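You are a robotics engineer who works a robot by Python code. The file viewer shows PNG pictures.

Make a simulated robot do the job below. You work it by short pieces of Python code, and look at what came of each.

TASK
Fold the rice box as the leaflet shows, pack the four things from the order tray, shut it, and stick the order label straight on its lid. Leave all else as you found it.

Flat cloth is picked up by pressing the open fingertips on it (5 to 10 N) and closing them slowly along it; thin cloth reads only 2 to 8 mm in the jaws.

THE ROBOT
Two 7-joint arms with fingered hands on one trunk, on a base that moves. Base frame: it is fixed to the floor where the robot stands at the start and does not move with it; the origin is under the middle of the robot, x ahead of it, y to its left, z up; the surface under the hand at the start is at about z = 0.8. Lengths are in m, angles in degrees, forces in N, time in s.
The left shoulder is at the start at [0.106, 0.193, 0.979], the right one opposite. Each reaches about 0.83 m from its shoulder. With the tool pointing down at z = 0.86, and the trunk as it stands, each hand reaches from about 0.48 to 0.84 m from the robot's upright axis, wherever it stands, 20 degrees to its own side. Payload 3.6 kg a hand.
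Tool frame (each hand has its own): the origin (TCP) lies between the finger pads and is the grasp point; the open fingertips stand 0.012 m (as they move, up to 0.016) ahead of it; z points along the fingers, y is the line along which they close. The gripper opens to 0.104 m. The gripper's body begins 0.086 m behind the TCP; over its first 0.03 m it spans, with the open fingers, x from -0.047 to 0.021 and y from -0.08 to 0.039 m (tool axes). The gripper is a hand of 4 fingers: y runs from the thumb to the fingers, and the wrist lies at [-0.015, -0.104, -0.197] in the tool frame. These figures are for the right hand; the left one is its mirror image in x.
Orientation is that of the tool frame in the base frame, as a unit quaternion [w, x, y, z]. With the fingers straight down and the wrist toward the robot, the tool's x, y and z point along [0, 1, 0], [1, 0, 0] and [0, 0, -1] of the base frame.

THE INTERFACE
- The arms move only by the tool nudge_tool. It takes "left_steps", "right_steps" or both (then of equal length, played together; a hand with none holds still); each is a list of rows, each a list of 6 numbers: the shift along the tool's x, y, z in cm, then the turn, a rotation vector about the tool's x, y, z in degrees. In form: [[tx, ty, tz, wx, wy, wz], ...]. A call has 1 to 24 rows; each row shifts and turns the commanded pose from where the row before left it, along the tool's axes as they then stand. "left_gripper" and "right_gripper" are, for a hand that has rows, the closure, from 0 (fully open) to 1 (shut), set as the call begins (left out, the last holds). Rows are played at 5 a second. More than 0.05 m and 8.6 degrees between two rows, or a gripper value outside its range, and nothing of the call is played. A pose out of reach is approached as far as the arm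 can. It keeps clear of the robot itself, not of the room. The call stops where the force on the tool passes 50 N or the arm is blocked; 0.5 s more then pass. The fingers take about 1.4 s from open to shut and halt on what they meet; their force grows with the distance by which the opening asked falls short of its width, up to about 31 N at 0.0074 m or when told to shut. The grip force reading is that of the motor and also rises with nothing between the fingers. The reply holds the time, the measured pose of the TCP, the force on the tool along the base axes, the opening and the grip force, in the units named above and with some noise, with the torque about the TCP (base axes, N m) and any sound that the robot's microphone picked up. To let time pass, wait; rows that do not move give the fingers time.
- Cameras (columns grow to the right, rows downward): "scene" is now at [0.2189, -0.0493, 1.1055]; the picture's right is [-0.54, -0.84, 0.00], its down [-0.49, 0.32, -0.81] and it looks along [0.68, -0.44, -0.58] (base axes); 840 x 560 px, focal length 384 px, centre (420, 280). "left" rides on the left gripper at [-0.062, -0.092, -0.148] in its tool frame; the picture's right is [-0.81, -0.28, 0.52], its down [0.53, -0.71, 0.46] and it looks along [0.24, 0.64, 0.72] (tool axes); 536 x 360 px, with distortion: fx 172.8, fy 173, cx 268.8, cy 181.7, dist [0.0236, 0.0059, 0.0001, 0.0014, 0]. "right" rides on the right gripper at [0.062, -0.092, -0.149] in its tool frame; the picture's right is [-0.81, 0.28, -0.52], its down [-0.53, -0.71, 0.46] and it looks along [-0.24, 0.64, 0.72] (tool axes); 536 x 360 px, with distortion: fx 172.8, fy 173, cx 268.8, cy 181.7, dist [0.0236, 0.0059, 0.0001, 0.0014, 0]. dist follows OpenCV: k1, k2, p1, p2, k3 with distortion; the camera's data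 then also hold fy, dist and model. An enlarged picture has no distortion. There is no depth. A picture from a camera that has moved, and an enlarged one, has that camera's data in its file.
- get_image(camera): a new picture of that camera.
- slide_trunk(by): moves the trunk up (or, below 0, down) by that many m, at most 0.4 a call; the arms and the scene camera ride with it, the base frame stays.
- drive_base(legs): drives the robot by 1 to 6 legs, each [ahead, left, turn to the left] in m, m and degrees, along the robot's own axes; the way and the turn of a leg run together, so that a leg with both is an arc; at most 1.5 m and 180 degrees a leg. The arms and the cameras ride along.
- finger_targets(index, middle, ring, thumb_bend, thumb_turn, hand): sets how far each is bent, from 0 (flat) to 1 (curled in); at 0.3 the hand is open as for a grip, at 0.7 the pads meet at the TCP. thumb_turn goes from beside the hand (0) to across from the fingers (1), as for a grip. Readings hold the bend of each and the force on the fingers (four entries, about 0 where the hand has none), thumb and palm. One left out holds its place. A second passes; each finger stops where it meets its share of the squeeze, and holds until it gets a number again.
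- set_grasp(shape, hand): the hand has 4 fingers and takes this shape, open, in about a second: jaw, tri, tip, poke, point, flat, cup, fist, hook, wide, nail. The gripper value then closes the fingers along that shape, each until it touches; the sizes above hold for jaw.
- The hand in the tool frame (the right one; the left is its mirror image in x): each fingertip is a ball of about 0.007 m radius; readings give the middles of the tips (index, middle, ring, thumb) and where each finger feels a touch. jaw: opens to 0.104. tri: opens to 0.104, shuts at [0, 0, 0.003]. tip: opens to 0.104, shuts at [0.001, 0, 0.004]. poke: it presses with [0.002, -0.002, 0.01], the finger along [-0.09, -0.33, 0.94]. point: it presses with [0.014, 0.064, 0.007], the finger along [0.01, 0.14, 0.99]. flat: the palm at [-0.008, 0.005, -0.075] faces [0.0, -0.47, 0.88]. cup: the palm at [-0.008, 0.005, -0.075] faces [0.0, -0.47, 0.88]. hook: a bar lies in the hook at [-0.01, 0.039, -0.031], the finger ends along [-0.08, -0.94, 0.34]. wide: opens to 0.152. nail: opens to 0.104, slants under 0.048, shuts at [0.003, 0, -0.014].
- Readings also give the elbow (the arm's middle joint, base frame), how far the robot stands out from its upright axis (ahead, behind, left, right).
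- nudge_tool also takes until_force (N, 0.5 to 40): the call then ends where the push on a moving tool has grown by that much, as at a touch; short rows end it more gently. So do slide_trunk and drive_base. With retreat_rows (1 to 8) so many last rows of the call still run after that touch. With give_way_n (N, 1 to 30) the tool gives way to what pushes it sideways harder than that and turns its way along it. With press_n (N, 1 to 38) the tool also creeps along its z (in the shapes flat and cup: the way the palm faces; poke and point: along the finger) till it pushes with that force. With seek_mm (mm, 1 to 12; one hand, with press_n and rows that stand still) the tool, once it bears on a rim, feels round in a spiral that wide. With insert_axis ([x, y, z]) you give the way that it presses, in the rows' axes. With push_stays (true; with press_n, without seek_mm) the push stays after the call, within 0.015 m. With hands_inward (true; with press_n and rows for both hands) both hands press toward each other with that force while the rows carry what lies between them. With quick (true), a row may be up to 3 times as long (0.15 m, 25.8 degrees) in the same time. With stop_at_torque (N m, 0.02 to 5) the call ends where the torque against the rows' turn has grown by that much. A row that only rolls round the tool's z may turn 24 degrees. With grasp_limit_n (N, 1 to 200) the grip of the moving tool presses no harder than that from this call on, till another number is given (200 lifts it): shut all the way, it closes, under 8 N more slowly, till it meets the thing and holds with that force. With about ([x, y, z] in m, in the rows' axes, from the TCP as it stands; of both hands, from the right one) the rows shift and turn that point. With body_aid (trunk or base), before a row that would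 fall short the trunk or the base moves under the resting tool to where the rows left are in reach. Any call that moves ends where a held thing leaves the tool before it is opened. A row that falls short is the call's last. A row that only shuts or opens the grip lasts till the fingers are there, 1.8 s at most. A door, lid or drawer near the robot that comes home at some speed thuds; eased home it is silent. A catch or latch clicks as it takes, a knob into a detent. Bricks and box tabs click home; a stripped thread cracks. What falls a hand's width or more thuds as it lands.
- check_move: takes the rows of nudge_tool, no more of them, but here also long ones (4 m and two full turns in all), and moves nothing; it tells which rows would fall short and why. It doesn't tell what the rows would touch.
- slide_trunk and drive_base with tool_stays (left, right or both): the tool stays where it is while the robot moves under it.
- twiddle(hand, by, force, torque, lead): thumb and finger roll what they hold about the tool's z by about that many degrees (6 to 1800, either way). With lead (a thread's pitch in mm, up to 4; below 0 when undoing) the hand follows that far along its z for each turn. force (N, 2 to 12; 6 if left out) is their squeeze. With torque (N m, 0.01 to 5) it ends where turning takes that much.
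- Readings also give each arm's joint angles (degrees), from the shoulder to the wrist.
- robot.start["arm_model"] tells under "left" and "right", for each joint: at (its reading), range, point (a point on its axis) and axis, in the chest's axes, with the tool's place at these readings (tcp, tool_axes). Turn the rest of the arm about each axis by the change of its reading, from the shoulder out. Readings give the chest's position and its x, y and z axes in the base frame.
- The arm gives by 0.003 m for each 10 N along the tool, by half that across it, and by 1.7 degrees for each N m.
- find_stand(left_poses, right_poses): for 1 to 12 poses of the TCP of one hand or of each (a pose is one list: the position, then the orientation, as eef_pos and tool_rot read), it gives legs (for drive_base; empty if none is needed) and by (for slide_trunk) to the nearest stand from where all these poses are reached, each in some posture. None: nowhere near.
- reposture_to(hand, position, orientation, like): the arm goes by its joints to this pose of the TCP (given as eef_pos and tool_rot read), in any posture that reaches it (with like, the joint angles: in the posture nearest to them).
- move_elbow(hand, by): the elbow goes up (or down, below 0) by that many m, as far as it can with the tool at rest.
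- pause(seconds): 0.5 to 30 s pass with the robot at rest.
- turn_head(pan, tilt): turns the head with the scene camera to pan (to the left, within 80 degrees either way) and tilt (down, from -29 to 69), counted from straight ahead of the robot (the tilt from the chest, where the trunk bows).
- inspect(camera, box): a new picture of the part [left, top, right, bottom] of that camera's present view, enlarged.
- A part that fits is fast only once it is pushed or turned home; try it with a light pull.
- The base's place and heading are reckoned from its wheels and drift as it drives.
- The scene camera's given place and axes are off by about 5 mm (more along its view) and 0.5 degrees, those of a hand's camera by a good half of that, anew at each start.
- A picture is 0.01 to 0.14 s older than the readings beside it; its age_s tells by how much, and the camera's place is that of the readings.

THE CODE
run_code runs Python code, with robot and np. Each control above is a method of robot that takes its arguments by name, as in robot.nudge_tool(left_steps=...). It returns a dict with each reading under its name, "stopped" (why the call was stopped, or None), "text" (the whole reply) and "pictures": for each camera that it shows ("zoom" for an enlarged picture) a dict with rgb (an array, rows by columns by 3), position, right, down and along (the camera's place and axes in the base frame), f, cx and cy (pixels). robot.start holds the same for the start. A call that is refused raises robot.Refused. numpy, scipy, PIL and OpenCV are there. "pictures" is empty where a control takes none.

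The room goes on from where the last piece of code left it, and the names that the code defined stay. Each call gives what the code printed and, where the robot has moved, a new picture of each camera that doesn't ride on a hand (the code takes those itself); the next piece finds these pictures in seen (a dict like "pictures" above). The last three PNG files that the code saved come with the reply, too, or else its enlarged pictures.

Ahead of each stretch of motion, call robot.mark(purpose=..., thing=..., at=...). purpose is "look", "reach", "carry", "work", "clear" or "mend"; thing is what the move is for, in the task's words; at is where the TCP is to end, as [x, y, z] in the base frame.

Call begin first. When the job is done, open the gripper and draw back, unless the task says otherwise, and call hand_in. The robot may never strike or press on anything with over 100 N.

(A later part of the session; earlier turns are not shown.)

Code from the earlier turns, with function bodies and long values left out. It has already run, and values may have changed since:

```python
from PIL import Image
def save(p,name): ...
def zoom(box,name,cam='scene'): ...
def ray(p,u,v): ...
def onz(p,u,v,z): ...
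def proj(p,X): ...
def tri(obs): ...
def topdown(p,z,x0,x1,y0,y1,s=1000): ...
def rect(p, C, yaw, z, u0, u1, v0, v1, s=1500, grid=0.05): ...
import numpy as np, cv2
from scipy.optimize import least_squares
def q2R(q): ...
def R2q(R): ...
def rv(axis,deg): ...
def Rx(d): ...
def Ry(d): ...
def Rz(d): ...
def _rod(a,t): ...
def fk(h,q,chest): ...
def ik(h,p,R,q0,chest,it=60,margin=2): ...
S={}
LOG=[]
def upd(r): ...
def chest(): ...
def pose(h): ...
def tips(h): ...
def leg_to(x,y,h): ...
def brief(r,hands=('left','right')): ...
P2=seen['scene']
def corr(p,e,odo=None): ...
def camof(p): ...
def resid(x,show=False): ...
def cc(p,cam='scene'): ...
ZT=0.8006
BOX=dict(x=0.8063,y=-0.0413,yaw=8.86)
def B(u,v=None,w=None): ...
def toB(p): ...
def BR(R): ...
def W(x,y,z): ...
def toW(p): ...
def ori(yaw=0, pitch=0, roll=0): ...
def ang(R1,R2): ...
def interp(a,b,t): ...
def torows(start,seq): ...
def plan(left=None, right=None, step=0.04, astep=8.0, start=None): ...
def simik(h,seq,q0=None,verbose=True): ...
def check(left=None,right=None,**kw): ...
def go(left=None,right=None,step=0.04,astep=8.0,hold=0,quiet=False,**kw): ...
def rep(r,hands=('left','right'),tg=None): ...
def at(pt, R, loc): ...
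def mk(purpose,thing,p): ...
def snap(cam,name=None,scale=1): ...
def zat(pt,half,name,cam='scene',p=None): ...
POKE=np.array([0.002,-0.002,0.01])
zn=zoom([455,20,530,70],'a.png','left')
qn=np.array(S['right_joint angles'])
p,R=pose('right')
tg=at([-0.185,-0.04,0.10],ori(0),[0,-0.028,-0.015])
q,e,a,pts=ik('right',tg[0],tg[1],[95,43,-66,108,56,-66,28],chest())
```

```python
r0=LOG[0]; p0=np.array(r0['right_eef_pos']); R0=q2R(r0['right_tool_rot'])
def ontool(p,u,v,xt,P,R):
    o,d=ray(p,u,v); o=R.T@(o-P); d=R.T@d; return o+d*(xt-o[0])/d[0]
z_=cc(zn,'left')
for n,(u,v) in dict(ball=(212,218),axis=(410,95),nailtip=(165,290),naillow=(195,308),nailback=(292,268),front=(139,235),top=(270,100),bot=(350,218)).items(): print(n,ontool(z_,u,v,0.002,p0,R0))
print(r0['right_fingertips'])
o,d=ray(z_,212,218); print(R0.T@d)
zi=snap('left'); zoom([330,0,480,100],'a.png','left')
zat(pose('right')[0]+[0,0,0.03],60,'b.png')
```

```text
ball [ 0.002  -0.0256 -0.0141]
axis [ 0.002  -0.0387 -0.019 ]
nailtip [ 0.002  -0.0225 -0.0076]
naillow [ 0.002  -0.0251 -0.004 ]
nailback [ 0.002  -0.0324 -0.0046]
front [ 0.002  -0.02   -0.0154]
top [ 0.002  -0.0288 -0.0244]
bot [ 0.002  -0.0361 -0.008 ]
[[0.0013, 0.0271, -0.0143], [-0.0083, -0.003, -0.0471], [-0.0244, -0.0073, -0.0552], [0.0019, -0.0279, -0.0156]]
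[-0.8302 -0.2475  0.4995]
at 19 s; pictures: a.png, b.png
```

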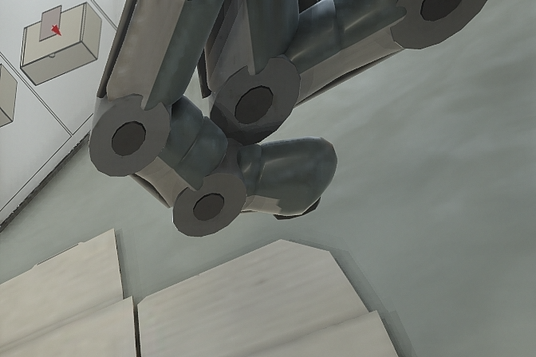

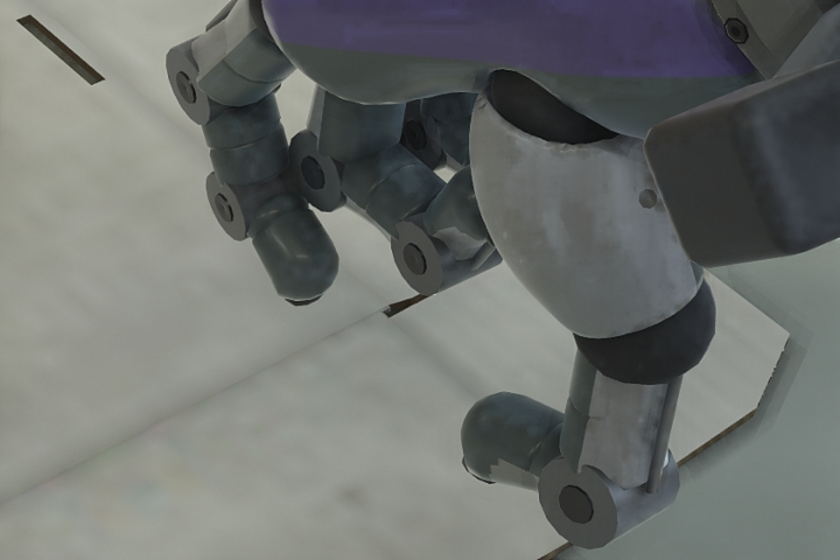

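```python
PK={'left':POKE*[-1,1,1],'right':POKE}
Lh=at([0.03,0.075,0.009],ori(-60,10),PK['left'])
TH=np.array([0.0019,-0.0279,-0.0156])
Rh=at([-0.172,-0.04,0.016],ori(0),TH)
mk('reach','rice box front wall',Rh)
r=robot.finger_targets(index=0.0,middle=0.0,ring=0.0,hand='right'); upd(r); print(S['right_fingertips'],S['right_bend'])
r=go([Lh],[Rh],step=0.025)
r=robot.nudge_tool(left_steps=[[0]*6]*4,press_n=10,push_stays=True); rep(r)
print(toB(tips('left')),toB(tips('right')))
snap('left','a.png',1.6); zat(tips('right')[3],45,'b.png','right'); zat(tips('right')[3],40,'c.png')
```

```text
[[0.009, 0.0578, -0.0072], [-0.0104, 0.0139, -0.0174], [-0.0274, 0.008, -0.0239], [0.0019, -0.0279, -0.0156]] [0.35, 0.74, 0.76, 0.41, 1.0]
t 21.3 stopped: None
  left B [0.0314 0.0735 0.0186] err 0.0024 0.3 F [-0.3  0.1  0. ] ff [0.1, 0.1, 0.0, 0.0, 0.0, 0.0] open 0.0002 q [ 97  42 -78  95  46 -46  37]
  right B [-0.144  -0.0414  0.0014] err 0.0011 0.3 F [-1.1  0.6  2. ] ff [0.0, 3.2, 0.1, 0.0, 0.0, 0.1] open 0.1056 q [ 87  43 -66 106  51 -60  25]
  extra {'right_touch': [None, [-0.0071, 0.0692, 0.0003], None, None], "left joints allow a turn about the tool's z of": [100.0, -150.0], "right joints allow a turn about the tool's z of": [160.0, -170.0]}
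t 22.6 stopped: None
  left B [0.0323 0.0747 0.0122]  F [ 0.9 -0.1  9.6] ff [10.0, 0.1, 0.0, 0.1, 0.0, 0.1] open 0.0002 q [ 96  43 -78  95  45 -44  37]
  right B [-0.1438 -0.0415  0.0016]  F [ 0.   0.3 -0.1] ff [0.0, 0.0, 0.0, 0.0, 0.1, 0.0] open 0.1097 q [ 87  43 -66 106  51 -60  25]
  extra {'left_mean force': [-0.02, -0.06, 5.29], 'left_still pressing with': 10, 'left_touch': [[-0.0049, 0.0034, 0.0111], None, None, None], 'right_mean force': [-1.45, -0.66, 1.45], "left joints allow a turn about the tool's z of": [100.0, -150.0]}
[[0.0307 0.0732 0.0099]
 [0.034  0.0904 0.0578]
 [0.0457 0.1023 0.0647]
 [0.0216 0.0803 0.0523]] [[-0.0479 -0.0297  0.0252]
 [-0.0516 -0.0516  0.0132]
 [-0.0568 -0.0739  0.0177]
 [-0.1717 -0.0398  0.0172]]
at 23 s; pictures: scene, a.png, b.png, c.png
```

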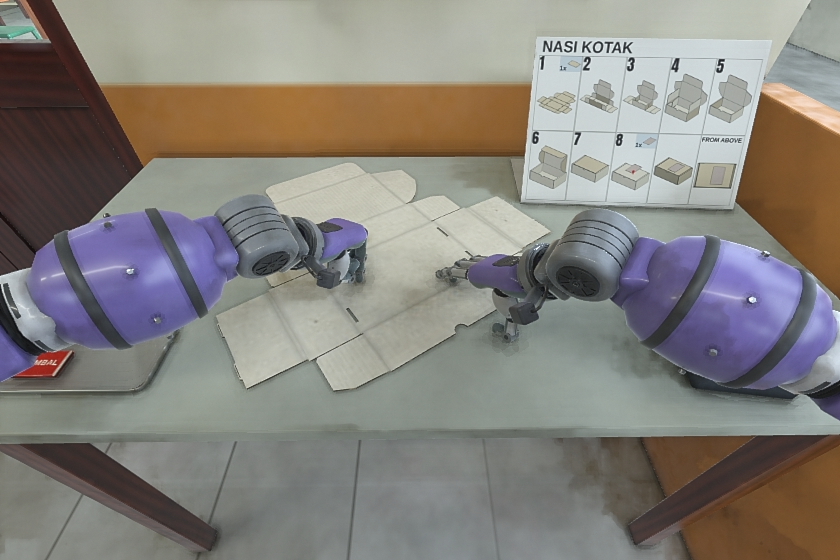

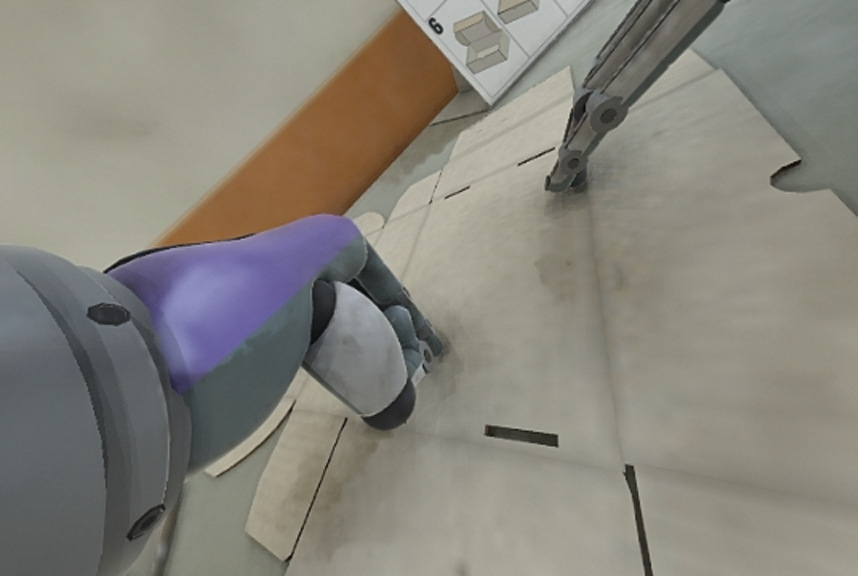

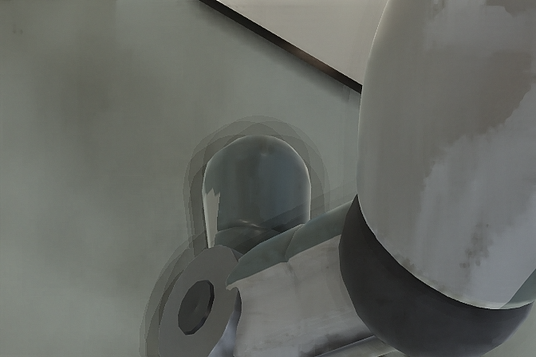

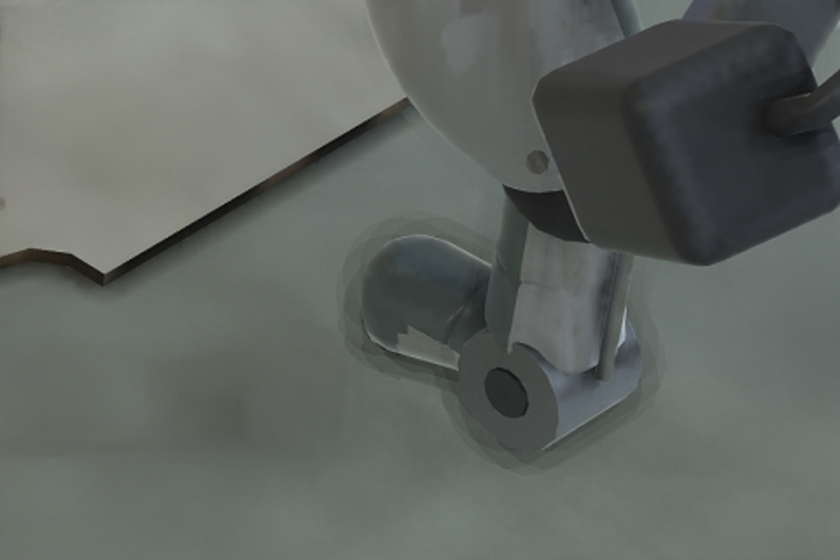

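```python
lib3=r'''
HT=0.0015
A=dict(front=0,back=0,lid=0,tuck=0,eFL=0,eFR=0,eBL=0,eBR=0,sL=0,sR=0,tL=0,tR=0,iL=0,iR=0,dL=0,dR=0)
def _h(pt,ax,a):
    T=np.eye(4); R=rv(ax,a); pt=np.array(pt,float); T[:3,:3]=R; T[:3,3]=pt-R@pt; return T
def frames(A):
    T={'base':np.eye(4)}
    T['front']=_h([-.079,0,HT],[0,1,0],A['front']); T['back']=_h([.079,0,HT],[0,-1,0],A['back'])
    T['lid']=T['back']@_h([.157,0,HT],[0,-1,0],A['lid']); T['tuck']=T['lid']@_h([.311,0,HT],[0,-1,0],A['tuck'])
    for s,n in((1,'L'),(-1,'R')):
        T['eF'+n]=T['front']@_h([0,s*.120,HT],[s,0,0],A['eF'+n]); T['eB'+n]=T['back']@_h([0,s*.120,HT],[s,0,0],A['eB'+n])
        T['s'+n]=_h([0,s*.123,HT],[s,0,0],A['s'+n]); T['t'+n]=T['s'+n]@_h([0,s*.2015,HT],[s,0,0],A['t'+n]); T['i'+n]=T['t'+n]@_h([0,s*.2075,HT],[s,0,0],A['i'+n])
        T['d'+n]=T['lid']@_h([0,s*.112,HT],[s,0,0],A['d'+n])
    return T
POLY={'base':[(-.079,-.123),(-.079,.123),(.079,.123),(.079,-.123)],'front':[(-.079,-.12),(-.157,-.12),(-.157,-.012),(-.146,0),(-.157,.012),(-.157,.12),(-.079,.12)],
'back':[(.079,-.12),(.157,-.12),(.157,.12),(.079,.12)],'lid':[(.157,-.113),(.311,-.113),(.311,.113),(.157,.113)],
'tuck':[(.311,-.108),(.366,-.108),(.379,-.102),(.385,-.088),(.385,.088),(.379,.102),(.366,.108),(.311,.108)]}
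for s,n in((1,'L'),(-1,'R')):
    e=[(.082,.12),(.082,.191),(.086,.195),(.139,.195),(.152,.170),(.155,.12)]
    POLY['eF'+n]=[(-a,s*b) for a,b in e]; POLY['eB'+n]=[(a,s*b) for a,b in e]
    POLY['s'+n]=[(-.0805,s*.123),(-.0805,s*.2015),(.0805,s*.2015),(.0805,s*.123)]
    POLY['t'+n]=[(-.0765,s*.2015),(-.0765,s*.2075),(.0765,s*.2075),(.0765,s*.2015)]
    POLY['i'+n]=[(-.0765,s*.2075),(-.0732,s*.2843),(.0732,s*.2843),(.0765,s*.2075)]
    POLY['d'+n]=[(.160,s*.112),(.164,s*.129),(.176,s*.147),(.197,s*.164),(.2256,s*.1814),(.281,s*.1813),(.305,s*.113)]
def mp(panel,u,v,w=0.003,A_=None):
    T=frames(A_ or A)[panel]; return T[:3,:3]@np.array([u,v,w])+T[:3,3]
def overlay(p,name,cam='scene',scale=1,w=0.003,hands=True,only=None):
    im=cv2.resize(np.ascontiguousarray(p['rgb']).astype(np.uint8),None,fx=scale,fy=scale,interpolation=cv2.INTER_CUBIC); q=cc(p,cam); T=frames(A)
    def line(P,col):
        P=np.array(P); P=np.concatenate([np.linspace(a,b,6) for a,b in zip(P,np.roll(P,-1,0))]); uv=proj(q,B(P))
        for a,b in zip(uv[:-1],uv[1:]):
            if np.abs(np.r_[a,b]).max()<2500: cv2.line(im,tuple(int(t) for t in ((a+.5)*scale-.5)*16),tuple(int(t) for t in ((b+.5)*scale-.5)*16),col,1,cv2.LINE_AA,4)
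    for k,P in POLY.items():
        if only is None or k in only: line([T[k][:3,:3]@np.array([a,b,w])+T[k][:3,3] for a,b in P],(255,0,0))
    for su in(1,-1):
        for sv in(1,-1): line([(su*a,sv*b,.003) for a,b in((.0255,.1147),(.0585,.1147),(.0585,.1192),(.0255,.1192))],(0,0,255))
    if hands:
        for h in('left','right'):
            for t in tips(h):
                a=proj(q,t)
                if np.abs(a).max()<2500: cv2.circle(im,tuple(int(t) for t in (a+.5)*scale),2,(0,255,0),-1)
    Image.fromarray(im).save(name)
def fit(obs,free=(),posefree=True,apply=True):
    # obs: (pic,cam,(panel,u,v[,w]),(px,py))
    keep=dict(BOX); x0=np.array([BOX['x'],BOX['y'],BOX['yaw']]+[A[k] for k in free],float)
    def f(x):
        A_=dict(A); A_.update(zip(free,x[3:])); out=[]
        for p,cam,m,uv in obs:
            X=np.array([x[0],x[1],ZT])+Rz(x[2])@mp(*m,A_=A_); q=cc(p,cam); d=np.linalg.norm(X-q['position'])
            out+=list((proj(q,X)-uv)*d/p['f']*1000)
        k=0.01 if posefree else 100
        return np.r_[out,(x[:2]-x0[:2])*1000*k,(x[2]-x0[2])*k*3,(x[3:]-x0[3:])*0.003]
    s=least_squares(f,x0,x_scale=[.001,.001,.3]+[1]*len(free)); x=s.x
    print('fit',np.round(x[:3],4),dict(zip(free,np.round(x[3:],1))),'res mm',np.round(np.linalg.norm(s.fun[:2*len(obs)].reshape(-1,2),axis=1),1))
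    if apply: BOX.update(x=x[0],y=x[1],yaw=x[2]); A.update(zip(free,x[3:]))
'''
open('lib3.py','w').write(lib3); exec(lib3)
p=snap('scene')
fit([(p,'scene',('iL',-.0732,.2843),(246,386)),(p,'scene',('iL',.0732,.2843),(216,316)),(p,'scene',('iR',-.0732,-.2843),(550,232)),(p,'scene',('iR',.0732,-.2843),(498,196)),(p,'scene',('eFL',-.139,.195),(334,390)),(p,'scene',('base',-.042,.117),(351.5,314.5)),(p,'scene',('base',.042,-.117),(442,232))])
overlay(zoom([300,200,570,400],'a.png'),'a.png'); overlay(snap('left'),'b.png','left',1.6); overlay(snap('right'),'c.png','right',1.6)
print(S['right_bend'],S['right_fingertips'],toB(tips('right')))
```

```text
fit [ 0.8243 -0.0376  9.8505] {} res mm [2.3 1.6 2.3 1.8 1.8 0.6 1.2]
[0.01, 0.11, 0.1, 0.4, 1.0] [[0.0115, 0.096, -0.0234], [-0.0104, 0.0922, -0.0115], [-0.0327, 0.0869, -0.016], [0.0019, -0.0279, -0.0156]] [[-0.0668 -0.0295  0.0252]
 [-0.0709 -0.0513  0.0132]
 [-0.0765 -0.0735  0.0177]
 [-0.1908 -0.0374  0.0172]]
at 23 s; pictures: a.png, b.png, c.png
```

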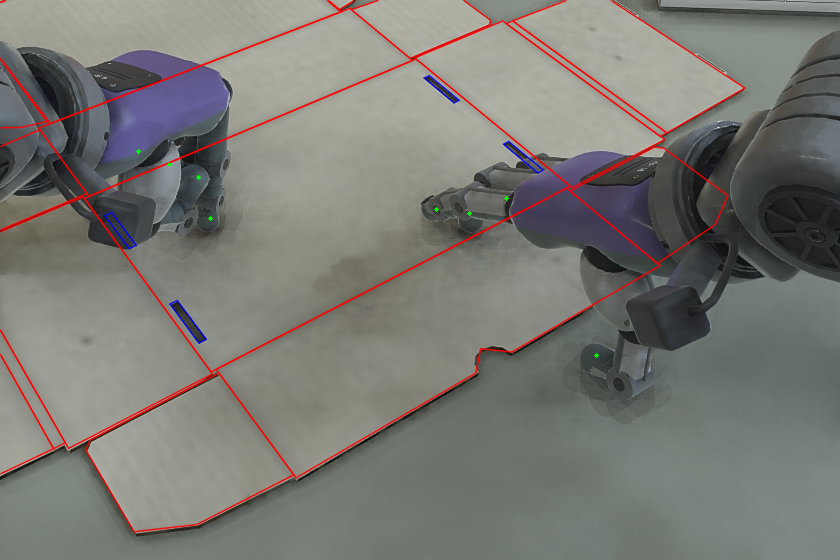

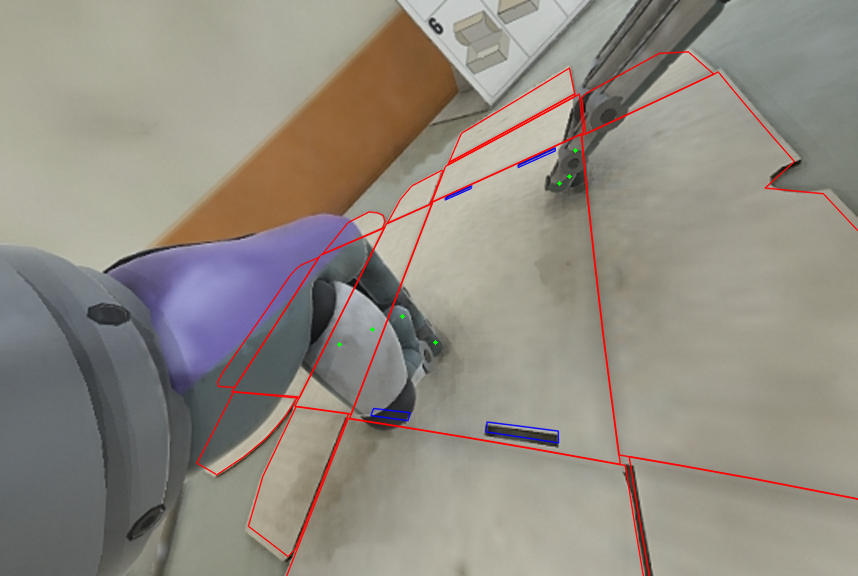

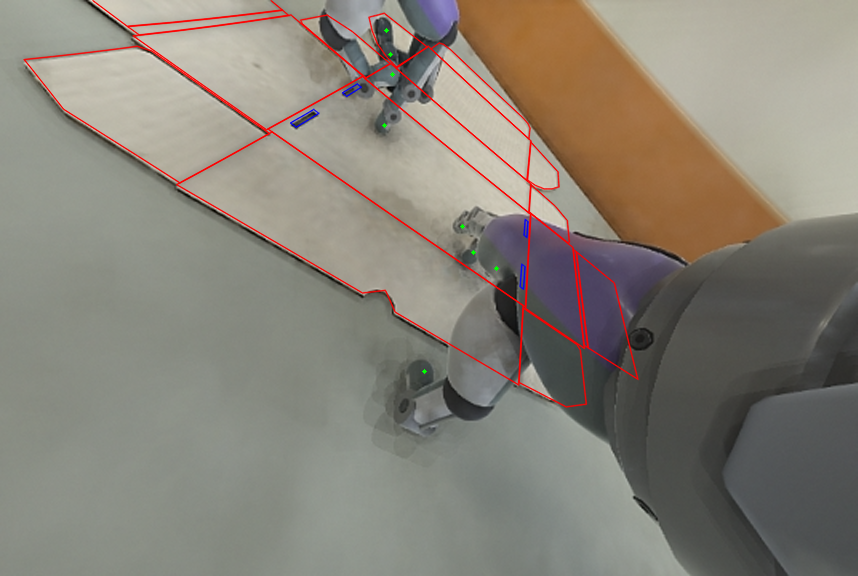

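```python
Rh=at([-0.169,-0.04,0.012],ori(0),TH)
mk('reach','rice box front wall',Rh)
r=robot.finger_targets(index=0.0,middle=0.0,ring=0.0,hand='right'); upd(r); print(S['right_fingertips'],S['right_bend'])
r=go(right=[Rh],step=0.015)
r=robot.nudge_tool(right_steps=[[0]*6]*3,press_n=2); rep(r,['right'])
print(toB(tips('right')))
zat(tips('right')[3],45,'b.png','right'); zat(tips('right')[3],35,'c.png')
```

```text
[[0.0115, 0.096, -0.0234], [-0.011, 0.1063, -0.0193], [-0.0328, 0.0982, -0.0239], [0.0019, -0.0279, -0.0156]] [0.01, 0.0, 0.0, 0.4, 1.0]
t 24.6 stopped: None
  right B [-0.1415 -0.0414 -0.0042] err 0.0008 0.4 F [-0.8  0.4  0.9] ff [0.0, 0.0, 0.1, 0.0, 0.1, 0.0] open 0.1097 q [ 88  39 -67 100  52 -60  22]
  extra {'left_still pressing with': 10, 'left_touch': [[-0.0045, 0.0037, 0.0097], None, None, None], "right joints allow a turn about the tool's z of": [170.0, -110.0]}
t 25.3 stopped: None
  right B [-0.1416 -0.0418 -0.0068]  F [-0.1 -0.6 -0.5] ff [0.1, 0.0, 0.1, 0.0, 0.1, 0.1] open 0.1097 q [ 88  39 -67 100  51 -60  22]
  extra {'left_mean force': [-1.2, 1.17, 10.63], 'left_still pressing with': 10, 'left_touch': [[-0.0052, 0.0042, 0.0109], None, None, None], 'right_mean force': [-0.17, -0.29, 0.22], "right joints allow a turn about the tool's z of": [170.0, -110.0]}
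[[-0.0455 -0.0305  0.0162]
 [-0.0353 -0.0531  0.0122]
 [-0.0435 -0.0748  0.017 ]
 [-0.1695 -0.0397  0.0089]]
at 25 s; pictures: scene, b.png, c.png
```

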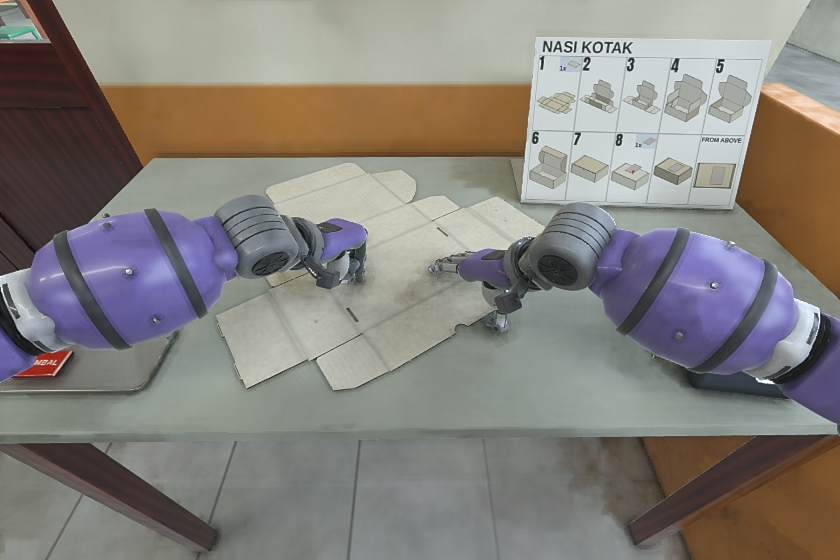

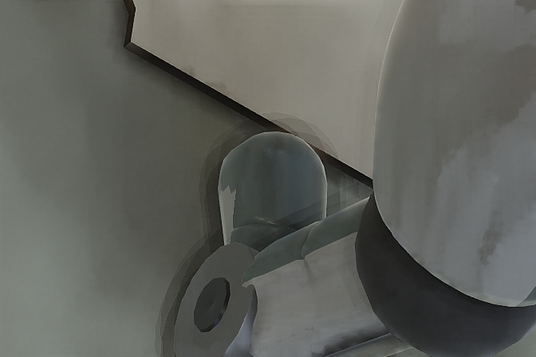

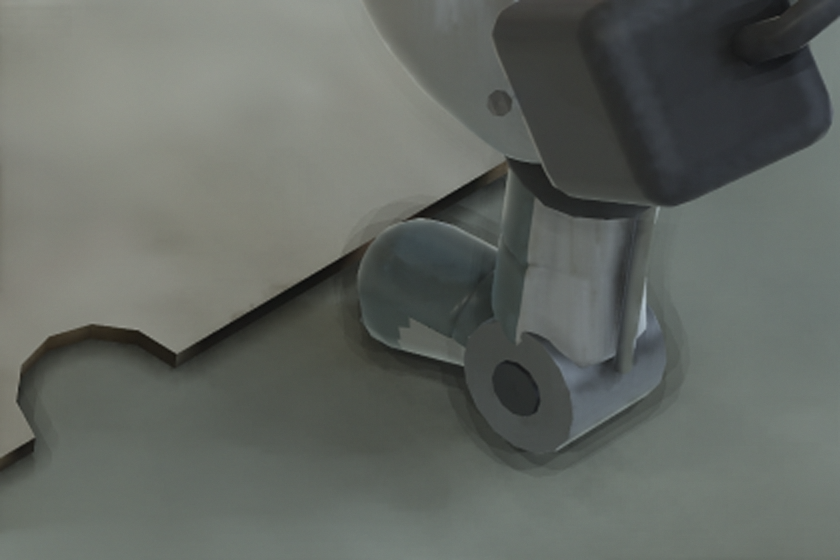

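```python
def tt(h):
    print('   tips',h,np.round(toB(tips(h)),4).tolist(),'touch',LOG[-1].get(h+'_touch'))
def nud(**kw):
    r=robot.nudge_tool(**kw); LOG.append(r); rep(r,[h for h in('left','right') if h+'_steps' in kw]); return r
mk('work','rice box front wall',at([-0.16,-0.04,0.008],ori(0),TH))
r=nud(right_steps=[[0]*6]*3,press_n=3); tt('right')
r=nud(right_steps=[[0,0.15,0,0,0,0]]*5+[[0]*6]*2,press_n=3); tt('right')
zat(tips('right')[3],45,'b.png','right'); zat(tips('right')[3],35,'c.png')
```

```text
t 26.3 stopped: None
  right B [-0.1408 -0.0425 -0.0081]  F [-0.2  1.2  5.3] ff [0.0, 0.1, 0.0, 0.1, 4.7, 0.1] open 0.1094 q [ 88  39 -67  99  51 -59  22]
  extra {'left_mean force': [-1.82, 1.3, 10.95], 'left_still pressing with': 10, 'left_touch': [[-0.0059, 0.0041, 0.0112], None, None, None], 'right_mean force': [-0.02, 0.05, 1.92], 'right_touch': [None, None, None, [-0.002, -0.0227, -0.0074]], "right joints allow a turn about the tool's z of": [170.0, -110.0]}
   tips right [[-0.0447, -0.0312, 0.0149], [-0.0345, -0.0537, 0.0109], [-0.0427, -0.0755, 0.0157], [-0.1687, -0.0404, 0.0076]] touch [None, None, None, [-0.002, -0.0227, -0.0074]]
t 27.8 stopped: None
  right B [-0.1354 -0.0415 -0.0069]  F [0.  0.1 3.2] ff [0.1, 0.0, 0.0, 0.0, 3.0, 0.1] open 0.11 q [ 88  38 -67  98  51 -59  22]
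  extra {'left_mean force': [-1.78, 1.19, 11.16], 'left_still pressing with': 10, 'left_touch': [[-0.0037, 0.0044, 0.0105], None, None, None], 'right_mean force': [-1.41, 0.24, 3.19], 'right_touch': [None, None, None, [-0.0021, -0.0235, -0.0064]], "right joints allow a turn about the tool's z of": [160.0, -100.0]}
   tips right [[-0.0393, -0.0303, 0.0162], [-0.0291, -0.0529, 0.0123], [-0.0373, -0.0746, 0.017], [-0.1641, -0.0412, 0.0085]] touch [None, None, None, [-0.0021, -0.0235, -0.0064]]
at 28 s; pictures: scene, b.png, c.png
```

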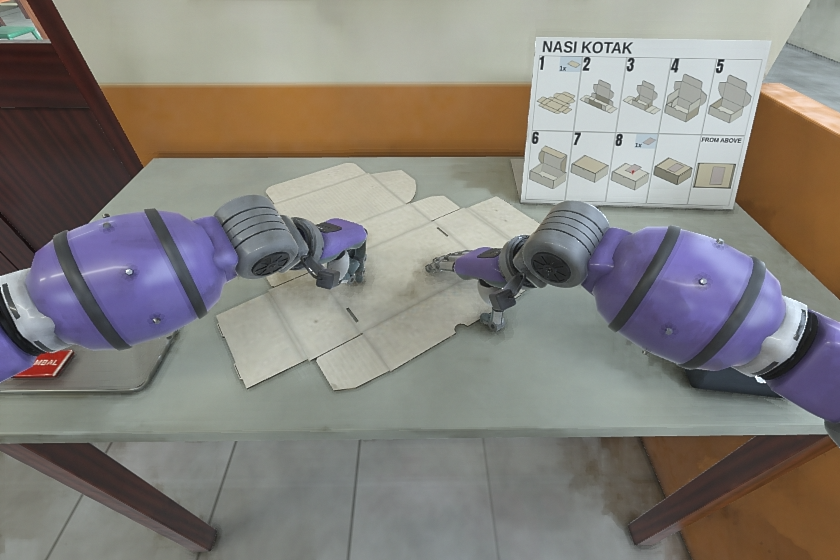

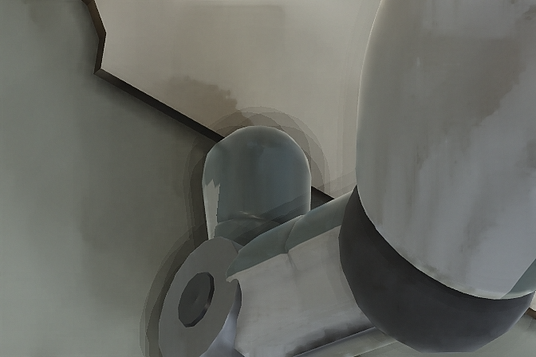

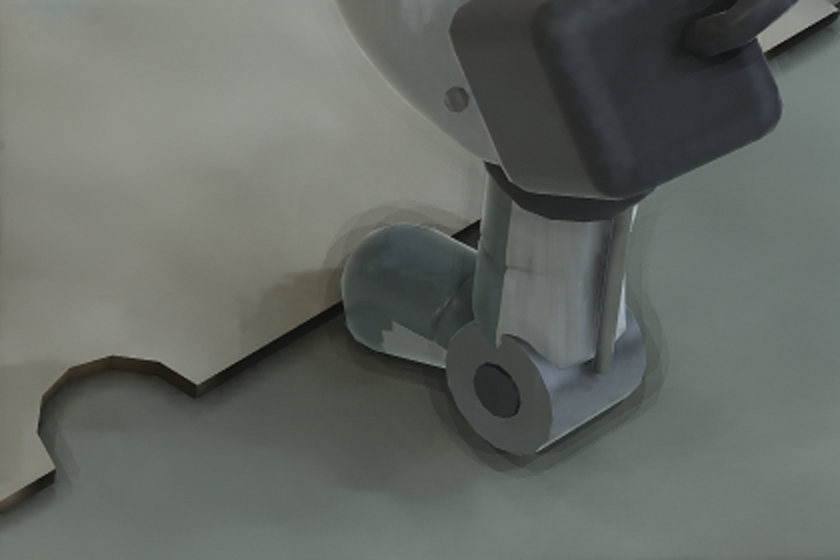

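```python
r=nud(right_steps=[[0,0.12,0,0,0,0]]*4+[[0]*6]*2,press_n=3); tt('right'); print(S['right_fingertips'][3])
zat(tips('right')[3],45,'b.png','right'); zat(tips('right')[3],35,'c.png')
```

```text
t 29.5 stopped: None
  right B [-0.1308 -0.0425 -0.0076]  F [-4.4 -0.2  2.4] ff [0.1, 0.1, 0.0, 0.0, 5.5, 0.0] open 0.1121 q [ 88  37 -67  97  52 -60  21]
  extra {'left_mean force': [-0.61, 1.28, 10.87], 'left_still pressing with': 10, 'left_touch': [[-0.0053, 0.0052, 0.0109], None, None, None], 'right_mean force': [-4.64, -0.95, 2.66], 'right_touch': [None, None, None, [-0.0002, -0.026, -0.0088]], "right joints allow a turn about the tool's z of": [160.0, -100.0]}
   tips right [[-0.0347, -0.0311, 0.0154], [-0.0245, -0.0537, 0.0114], [-0.0326, -0.0754, 0.0162], [-0.1617, -0.0414, 0.0079]] touch [None, None, None, [-0.0002, -0.026, -0.0088]]
[0.0008, -0.031, -0.0154]
at 30 s; pictures: scene, b.png, c.png
```

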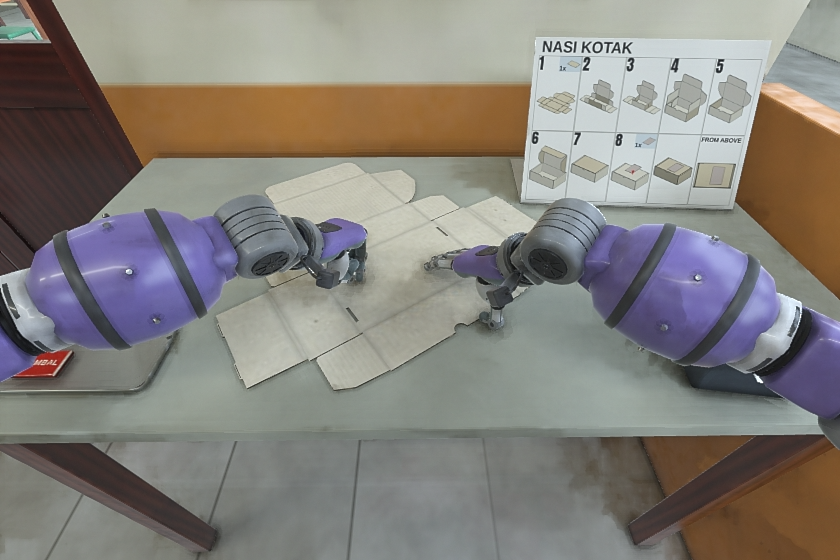

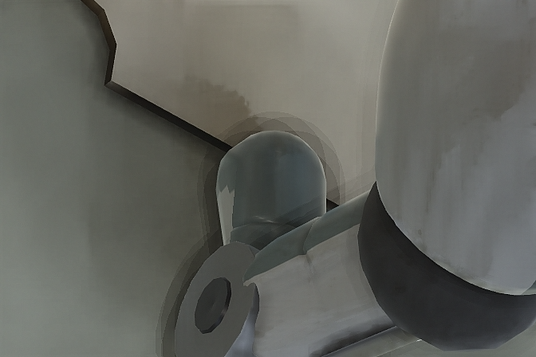

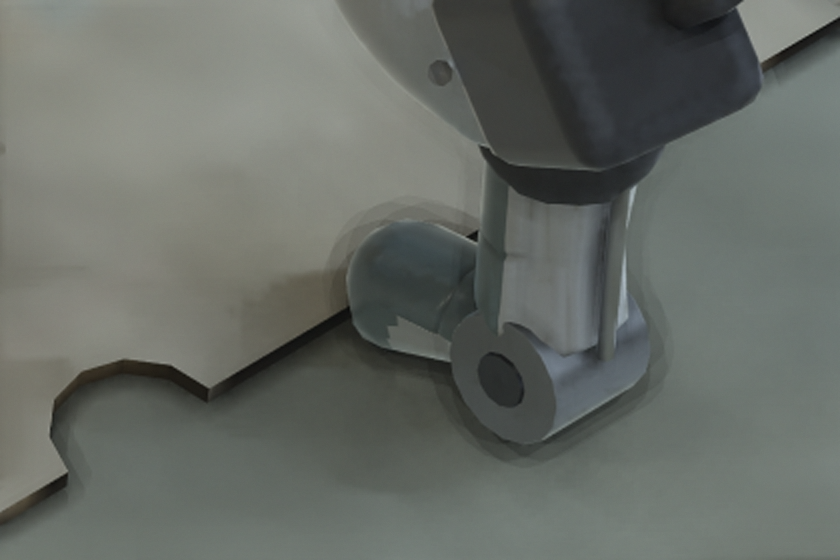

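```python
NAIL=np.array([0.0019,-0.0229,-0.0072])
p,R=pose('right'); n0=toB(p+R@NAIL); print(n0)
def arcF(th,r,off=0,v=-0.041):
    t=np.radians(th); return np.array([-0.079-r*np.cos(t)-off*np.sin(t),v,HT+r*np.sin(t)-off*np.cos(t)])
wp=[at(arcF(th,0.0745,0.0015),ori(0,0),NAIL) for th in (2,5,10,15,20,25)]
mk('work','rice box front wall',wp[-1])
r=go(right=wp); tt('right'); print(S['right_fingertips'][3])
snap('left','a.png',1.6); zat(tips('right')[3],45,'b.png','right'); zat(tips('right')[3],35,'c.png')
```

```text
[-0.1537 -0.0404 -0.0003]
t 31.2 stopped: None
  right B [-0.1218 -0.042   0.0241] err 0.0026 0.4 F [ 0.7 -0.3 -0.1] ff [0.0, 0.0, 0.1, 0.1, 0.1, 0.0] open 0.1095 q [ 91  37 -65  97  55 -62  20]
  extra {'left_still pressing with': 10, 'left_touch': [[-0.0072, -0.0016, 0.01], None, None, None], "right joints allow a turn about the tool's z of": [160.0, -100.0]}
   tips right [[-0.0259, -0.0304, 0.0481], [-0.0156, -0.0528, 0.044], [-0.0237, -0.0746, 0.0485], [-0.1503, -0.0411, 0.0388]] touch None
[0.001, -0.0284, -0.0149]
at 31 s; pictures: scene, a.png, b.png, c.png
```

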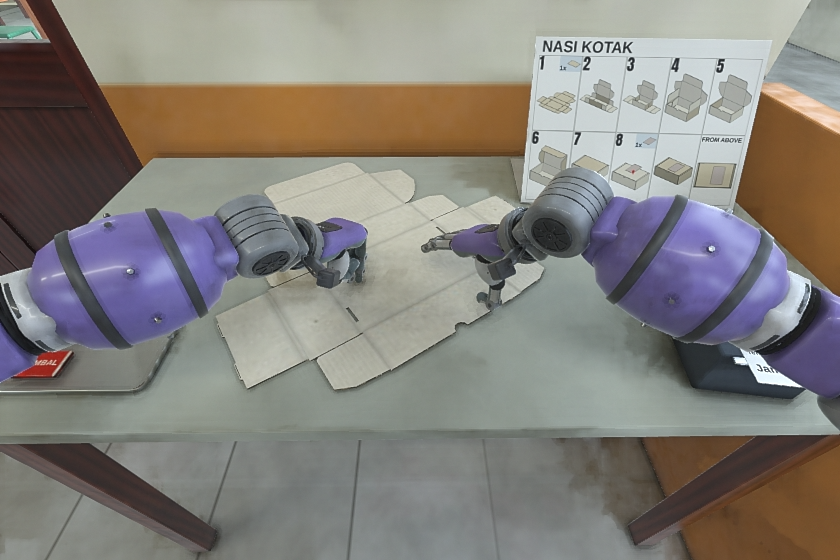

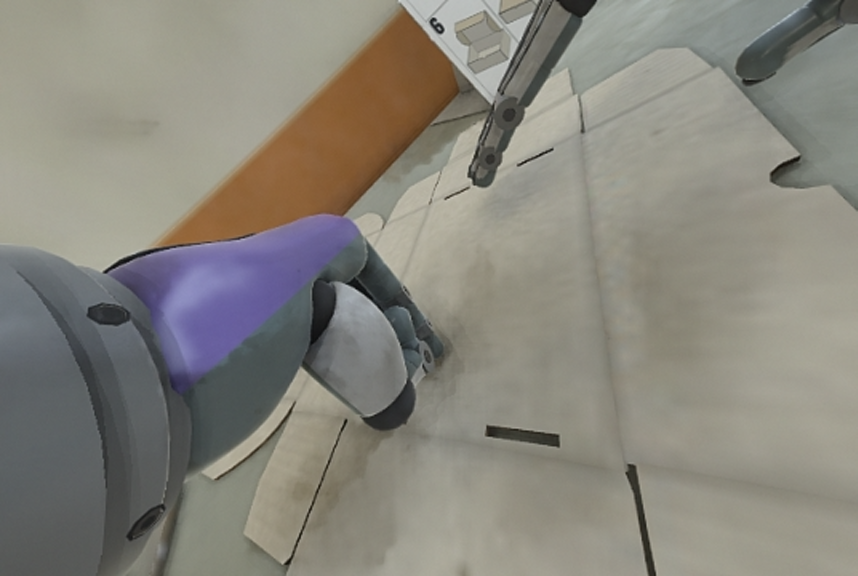

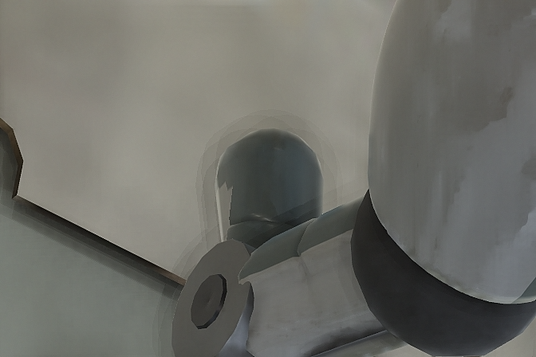

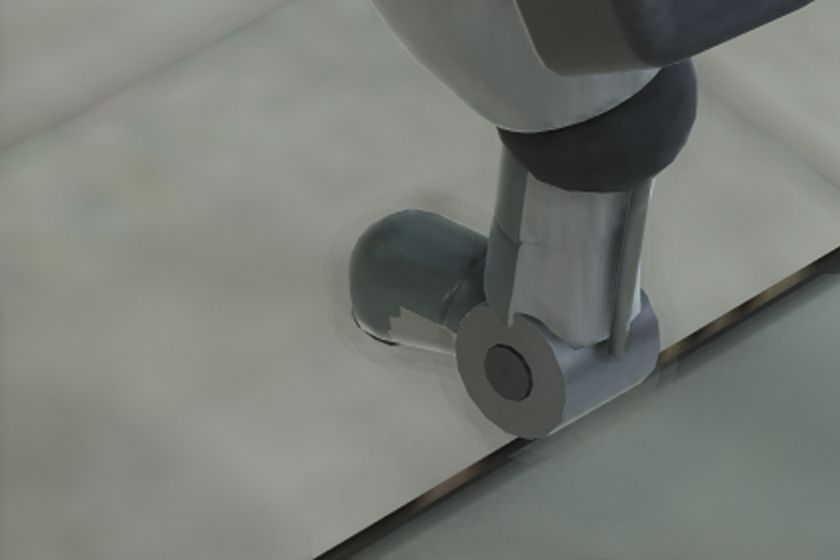

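```python
mk('mend','rice box front wall',at([-0.169,-0.04,0.008],ori(0),[0,-0.07,0.0]))
r=robot.finger_targets(thumb_bend=0.22,hand='right'); upd(r); print(S['right_fingertips'],S['right_bend'])
overlay(snap('left'),'a.png','left',1.6); zat(tips('right')[3],45,'b.png','right'); zat(tips('right')[3],45,'c.png')
```

```text
[[0.0115, 0.096, -0.0234], [-0.011, 0.1063, -0.0193], [-0.0328, 0.0982, -0.0239], [-0.0134, -0.0628, -0.0021]] [0.01, 0.0, 0.0, 0.21, 1.0]
at 33 s; pictures: scene, a.png, b.png, c.png
```

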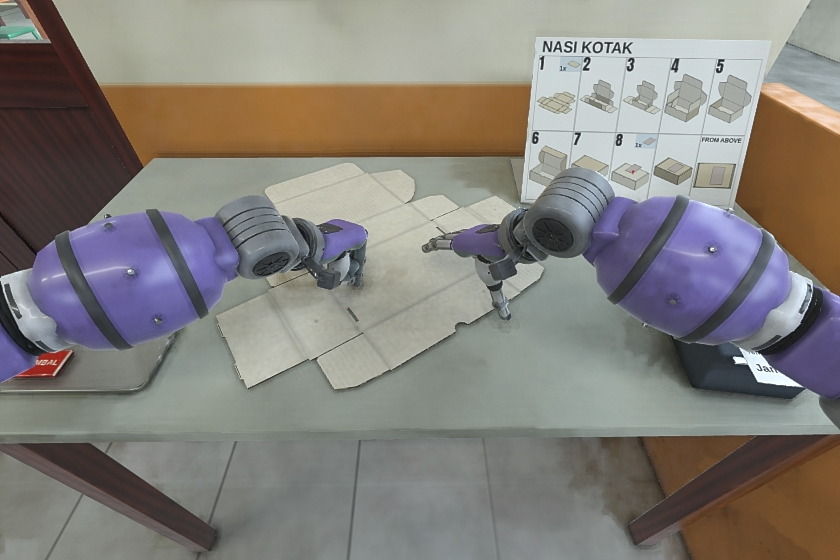

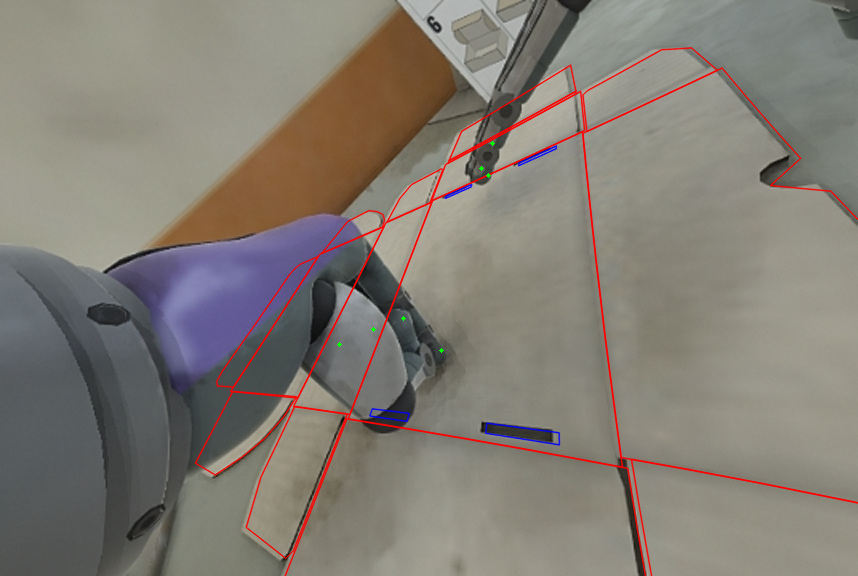

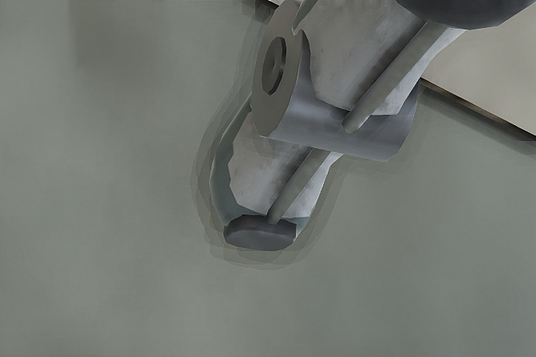

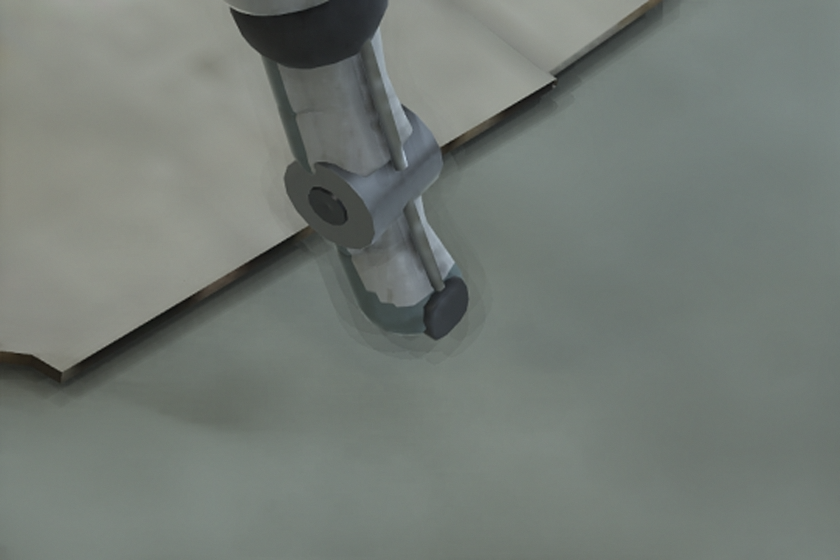

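```python
rep(r); print(S['left_fingertips'], toB(tips('left'))[0])
TH2=np.array(S['right_fingertips'][3])
Rh=at([-0.170,-0.045,0.0085],ori(0,0),TH2)
mk('work','rice box front wall',Rh)
r=go(right=[Rh],step=0.012)
r=nud(right_steps=[[0]*6]*3+[[0,0.2,0,0,0,0]]*5+[[0]*6]*2,press_n=1.5); tt('right'); print(S['right_fingertips'][3])
zat(tips('right')[3],45,'b.png','right'); zat(tips('right')[3],35,'c.png')
```

```text
t 32.5 stopped: None
  left B [0.0145 0.0732 0.0114]  F [ 0.3 -2.3 10.7] ff [10.7, 0.0, 0.0, 0.1, 0.0, 0.0] open 0.0002 q [ 96  43 -78  94  45 -44  37]
  right B [-0.1233 -0.0431  0.0245]  F [-0.5 -0.6  0.1] ff [0.0, 0.0, 0.1, 0.0, 0.1, 0.1] open 0.1473 q [ 91  37 -65  97  55 -62  20]
  extra {'left_mean force': [1.46, -0.98, 9.29], 'left_still pressing with': 10, 'left_touch': [[-0.0064, -0.0081, 0.0068], None, None, None], 'right_mean force': [0.07, 0.02, -0.03]}
[[-0.0043, -0.0085, -0.0005], [0.0092, -0.0042, -0.0472], [0.0252, -0.0073, -0.0548], [-0.0058, -0.0038, -0.0407]] [0.0067 0.0785 0.0103]
t 34.2 stopped: None
  right B [-0.107  -0.0323  0.0063] err 0.0007 0.5 F [ 0.   0.  -0.3] ff [0.0, 0.1, 0.1, 0.0, 0.0, 0.0] open 0.1481 q [ 90  33 -66  93  53 -61  20]
  extra {'left_still pressing with': 10, 'left_touch': [[-0.0079, -0.0069, 0.0072], None, None, None], "right joints allow a turn about the tool's z of": [140.0, -90.0]}
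t 36.7 stopped: None
  right B [-0.0973 -0.0328  0.0026]  F [-2.  -1.6  2.1] ff [0.1, 0.0, 0.0, 0.0, 3.7, 0.0] open 0.149 q [ 91  31 -66  90  53 -61  19]
  extra {'left_mean force': [-0.74, 0.03, 10.17], 'left_still pressing with': 10, 'left_touch': [[-0.0067, -0.0056, 0.008], None, None, None], 'right_mean force': [-1.19, -0.44, 1.18], 'right_touch': [None, None, None, [-0.0183, -0.0592, 0.0023]], "right joints allow a turn about the tool's z of": [140.0, -80.0]}
   tips right [[-0.0013, -0.0212, 0.0256], [0.0091, -0.0437, 0.0213], [0.001, -0.0655, 0.0257], [-0.1614, -0.0517, 0.0065]] touch [None, None, None, [-0.0183, -0.0592, 0.0023]]
[-0.0188, -0.0641, -0.0038]
at 37 s; pictures: scene, b.png, c.png
```

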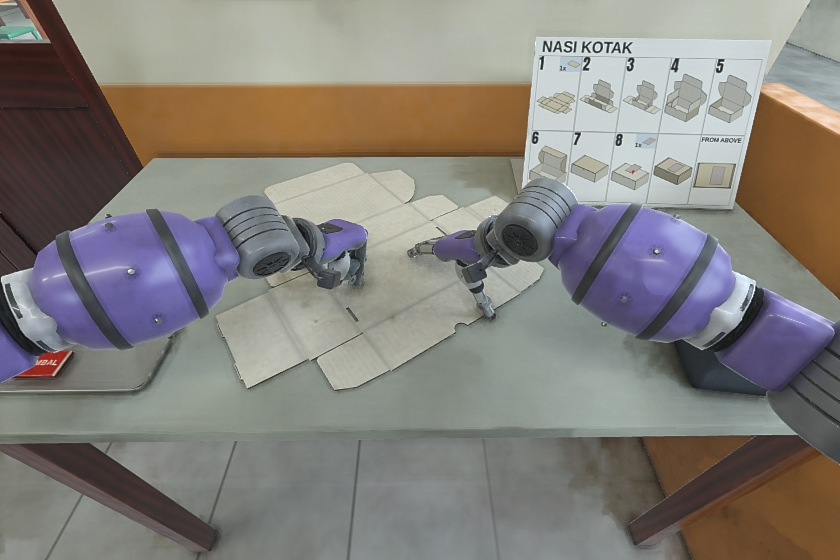

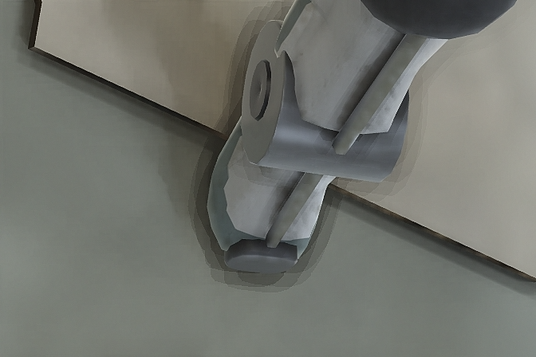

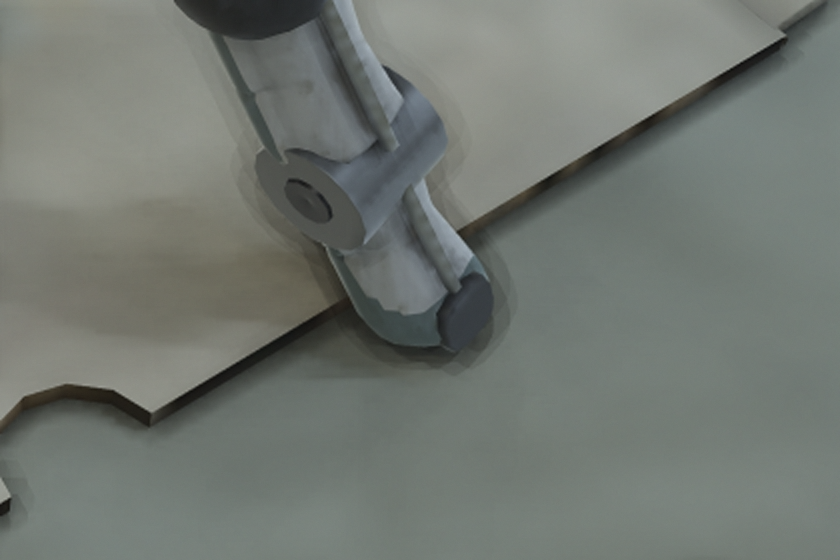

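```python
r=nud(right_steps=[[0,0.2,-0.05,0,0,0]]*2+[[0]*6]*2); tt('right'); print(S['right_fingertips'][3])
r=nud(right_steps=[[0,0.05,-0.2,0,0,0]]*3+[[0]*6]*2); tt('right'); print(S['right_fingertips'][3])
overlay(snap('left'),'a.png','left',1.6);zat(tips('right')[3],45,'b.png','right'); zat(tips('right')[3],35,'c.png')
```

```text
t 37.7 stopped: None
  right B [-0.0931 -0.0322  0.0032]  F [-1.   0.9  1.7] ff [0.0, 0.0, 0.0, 0.0, 2.4, 0.0] open 0.1499 q [ 91  30 -67  90  52 -61  20]
  extra {'left_mean force': [0.55, -0.56, 10.48], 'left_still pressing with': 10, 'left_touch': [[-0.0071, -0.0072, 0.0075], None, None, None], 'right_mean force': [-2.41, 0.72, 1.8], 'right_touch': [None, None, None, [-0.023, -0.0612, 0.0003]], "right joints allow a turn about the tool's z of": [140.0, -80.0]}
   tips right [[0.0031, -0.021, 0.0262], [0.0133, -0.0436, 0.022], [0.0051, -0.0654, 0.0266], [-0.1568, -0.0552, 0.0079]] touch [None, None, None, [-0.023, -0.0612, 0.0003]]
[-0.0232, -0.0637, -0.0045]
t 38.8 stopped: None
  right B [-0.0905 -0.0313  0.0084]  F [-0.2 -0.2 -0.2] ff [0.0, 0.0, 0.0, 0.1, 0.0, 0.0] open 0.1467 q [ 92  30 -66  89  53 -61  19]
  extra {'left_mean force': [-0.57, 0.42, 10.65], 'left_still pressing with': 10, 'left_touch': [[-0.007, -0.0066, 0.0069], None, None, None], 'right_mean force': [0.5, -0.06, 0.2], "right joints allow a turn about the tool's z of": [130.0, -80.0]}
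   tips right [[0.0055, -0.0196, 0.0316], [0.0159, -0.042, 0.0276], [0.0078, -0.0639, 0.0322], [-0.1517, -0.0552, 0.0119]] touch None
[-0.0238, -0.0613, -0.0034]
at 39 s; pictures: scene, a.png, b.png, c.png
```

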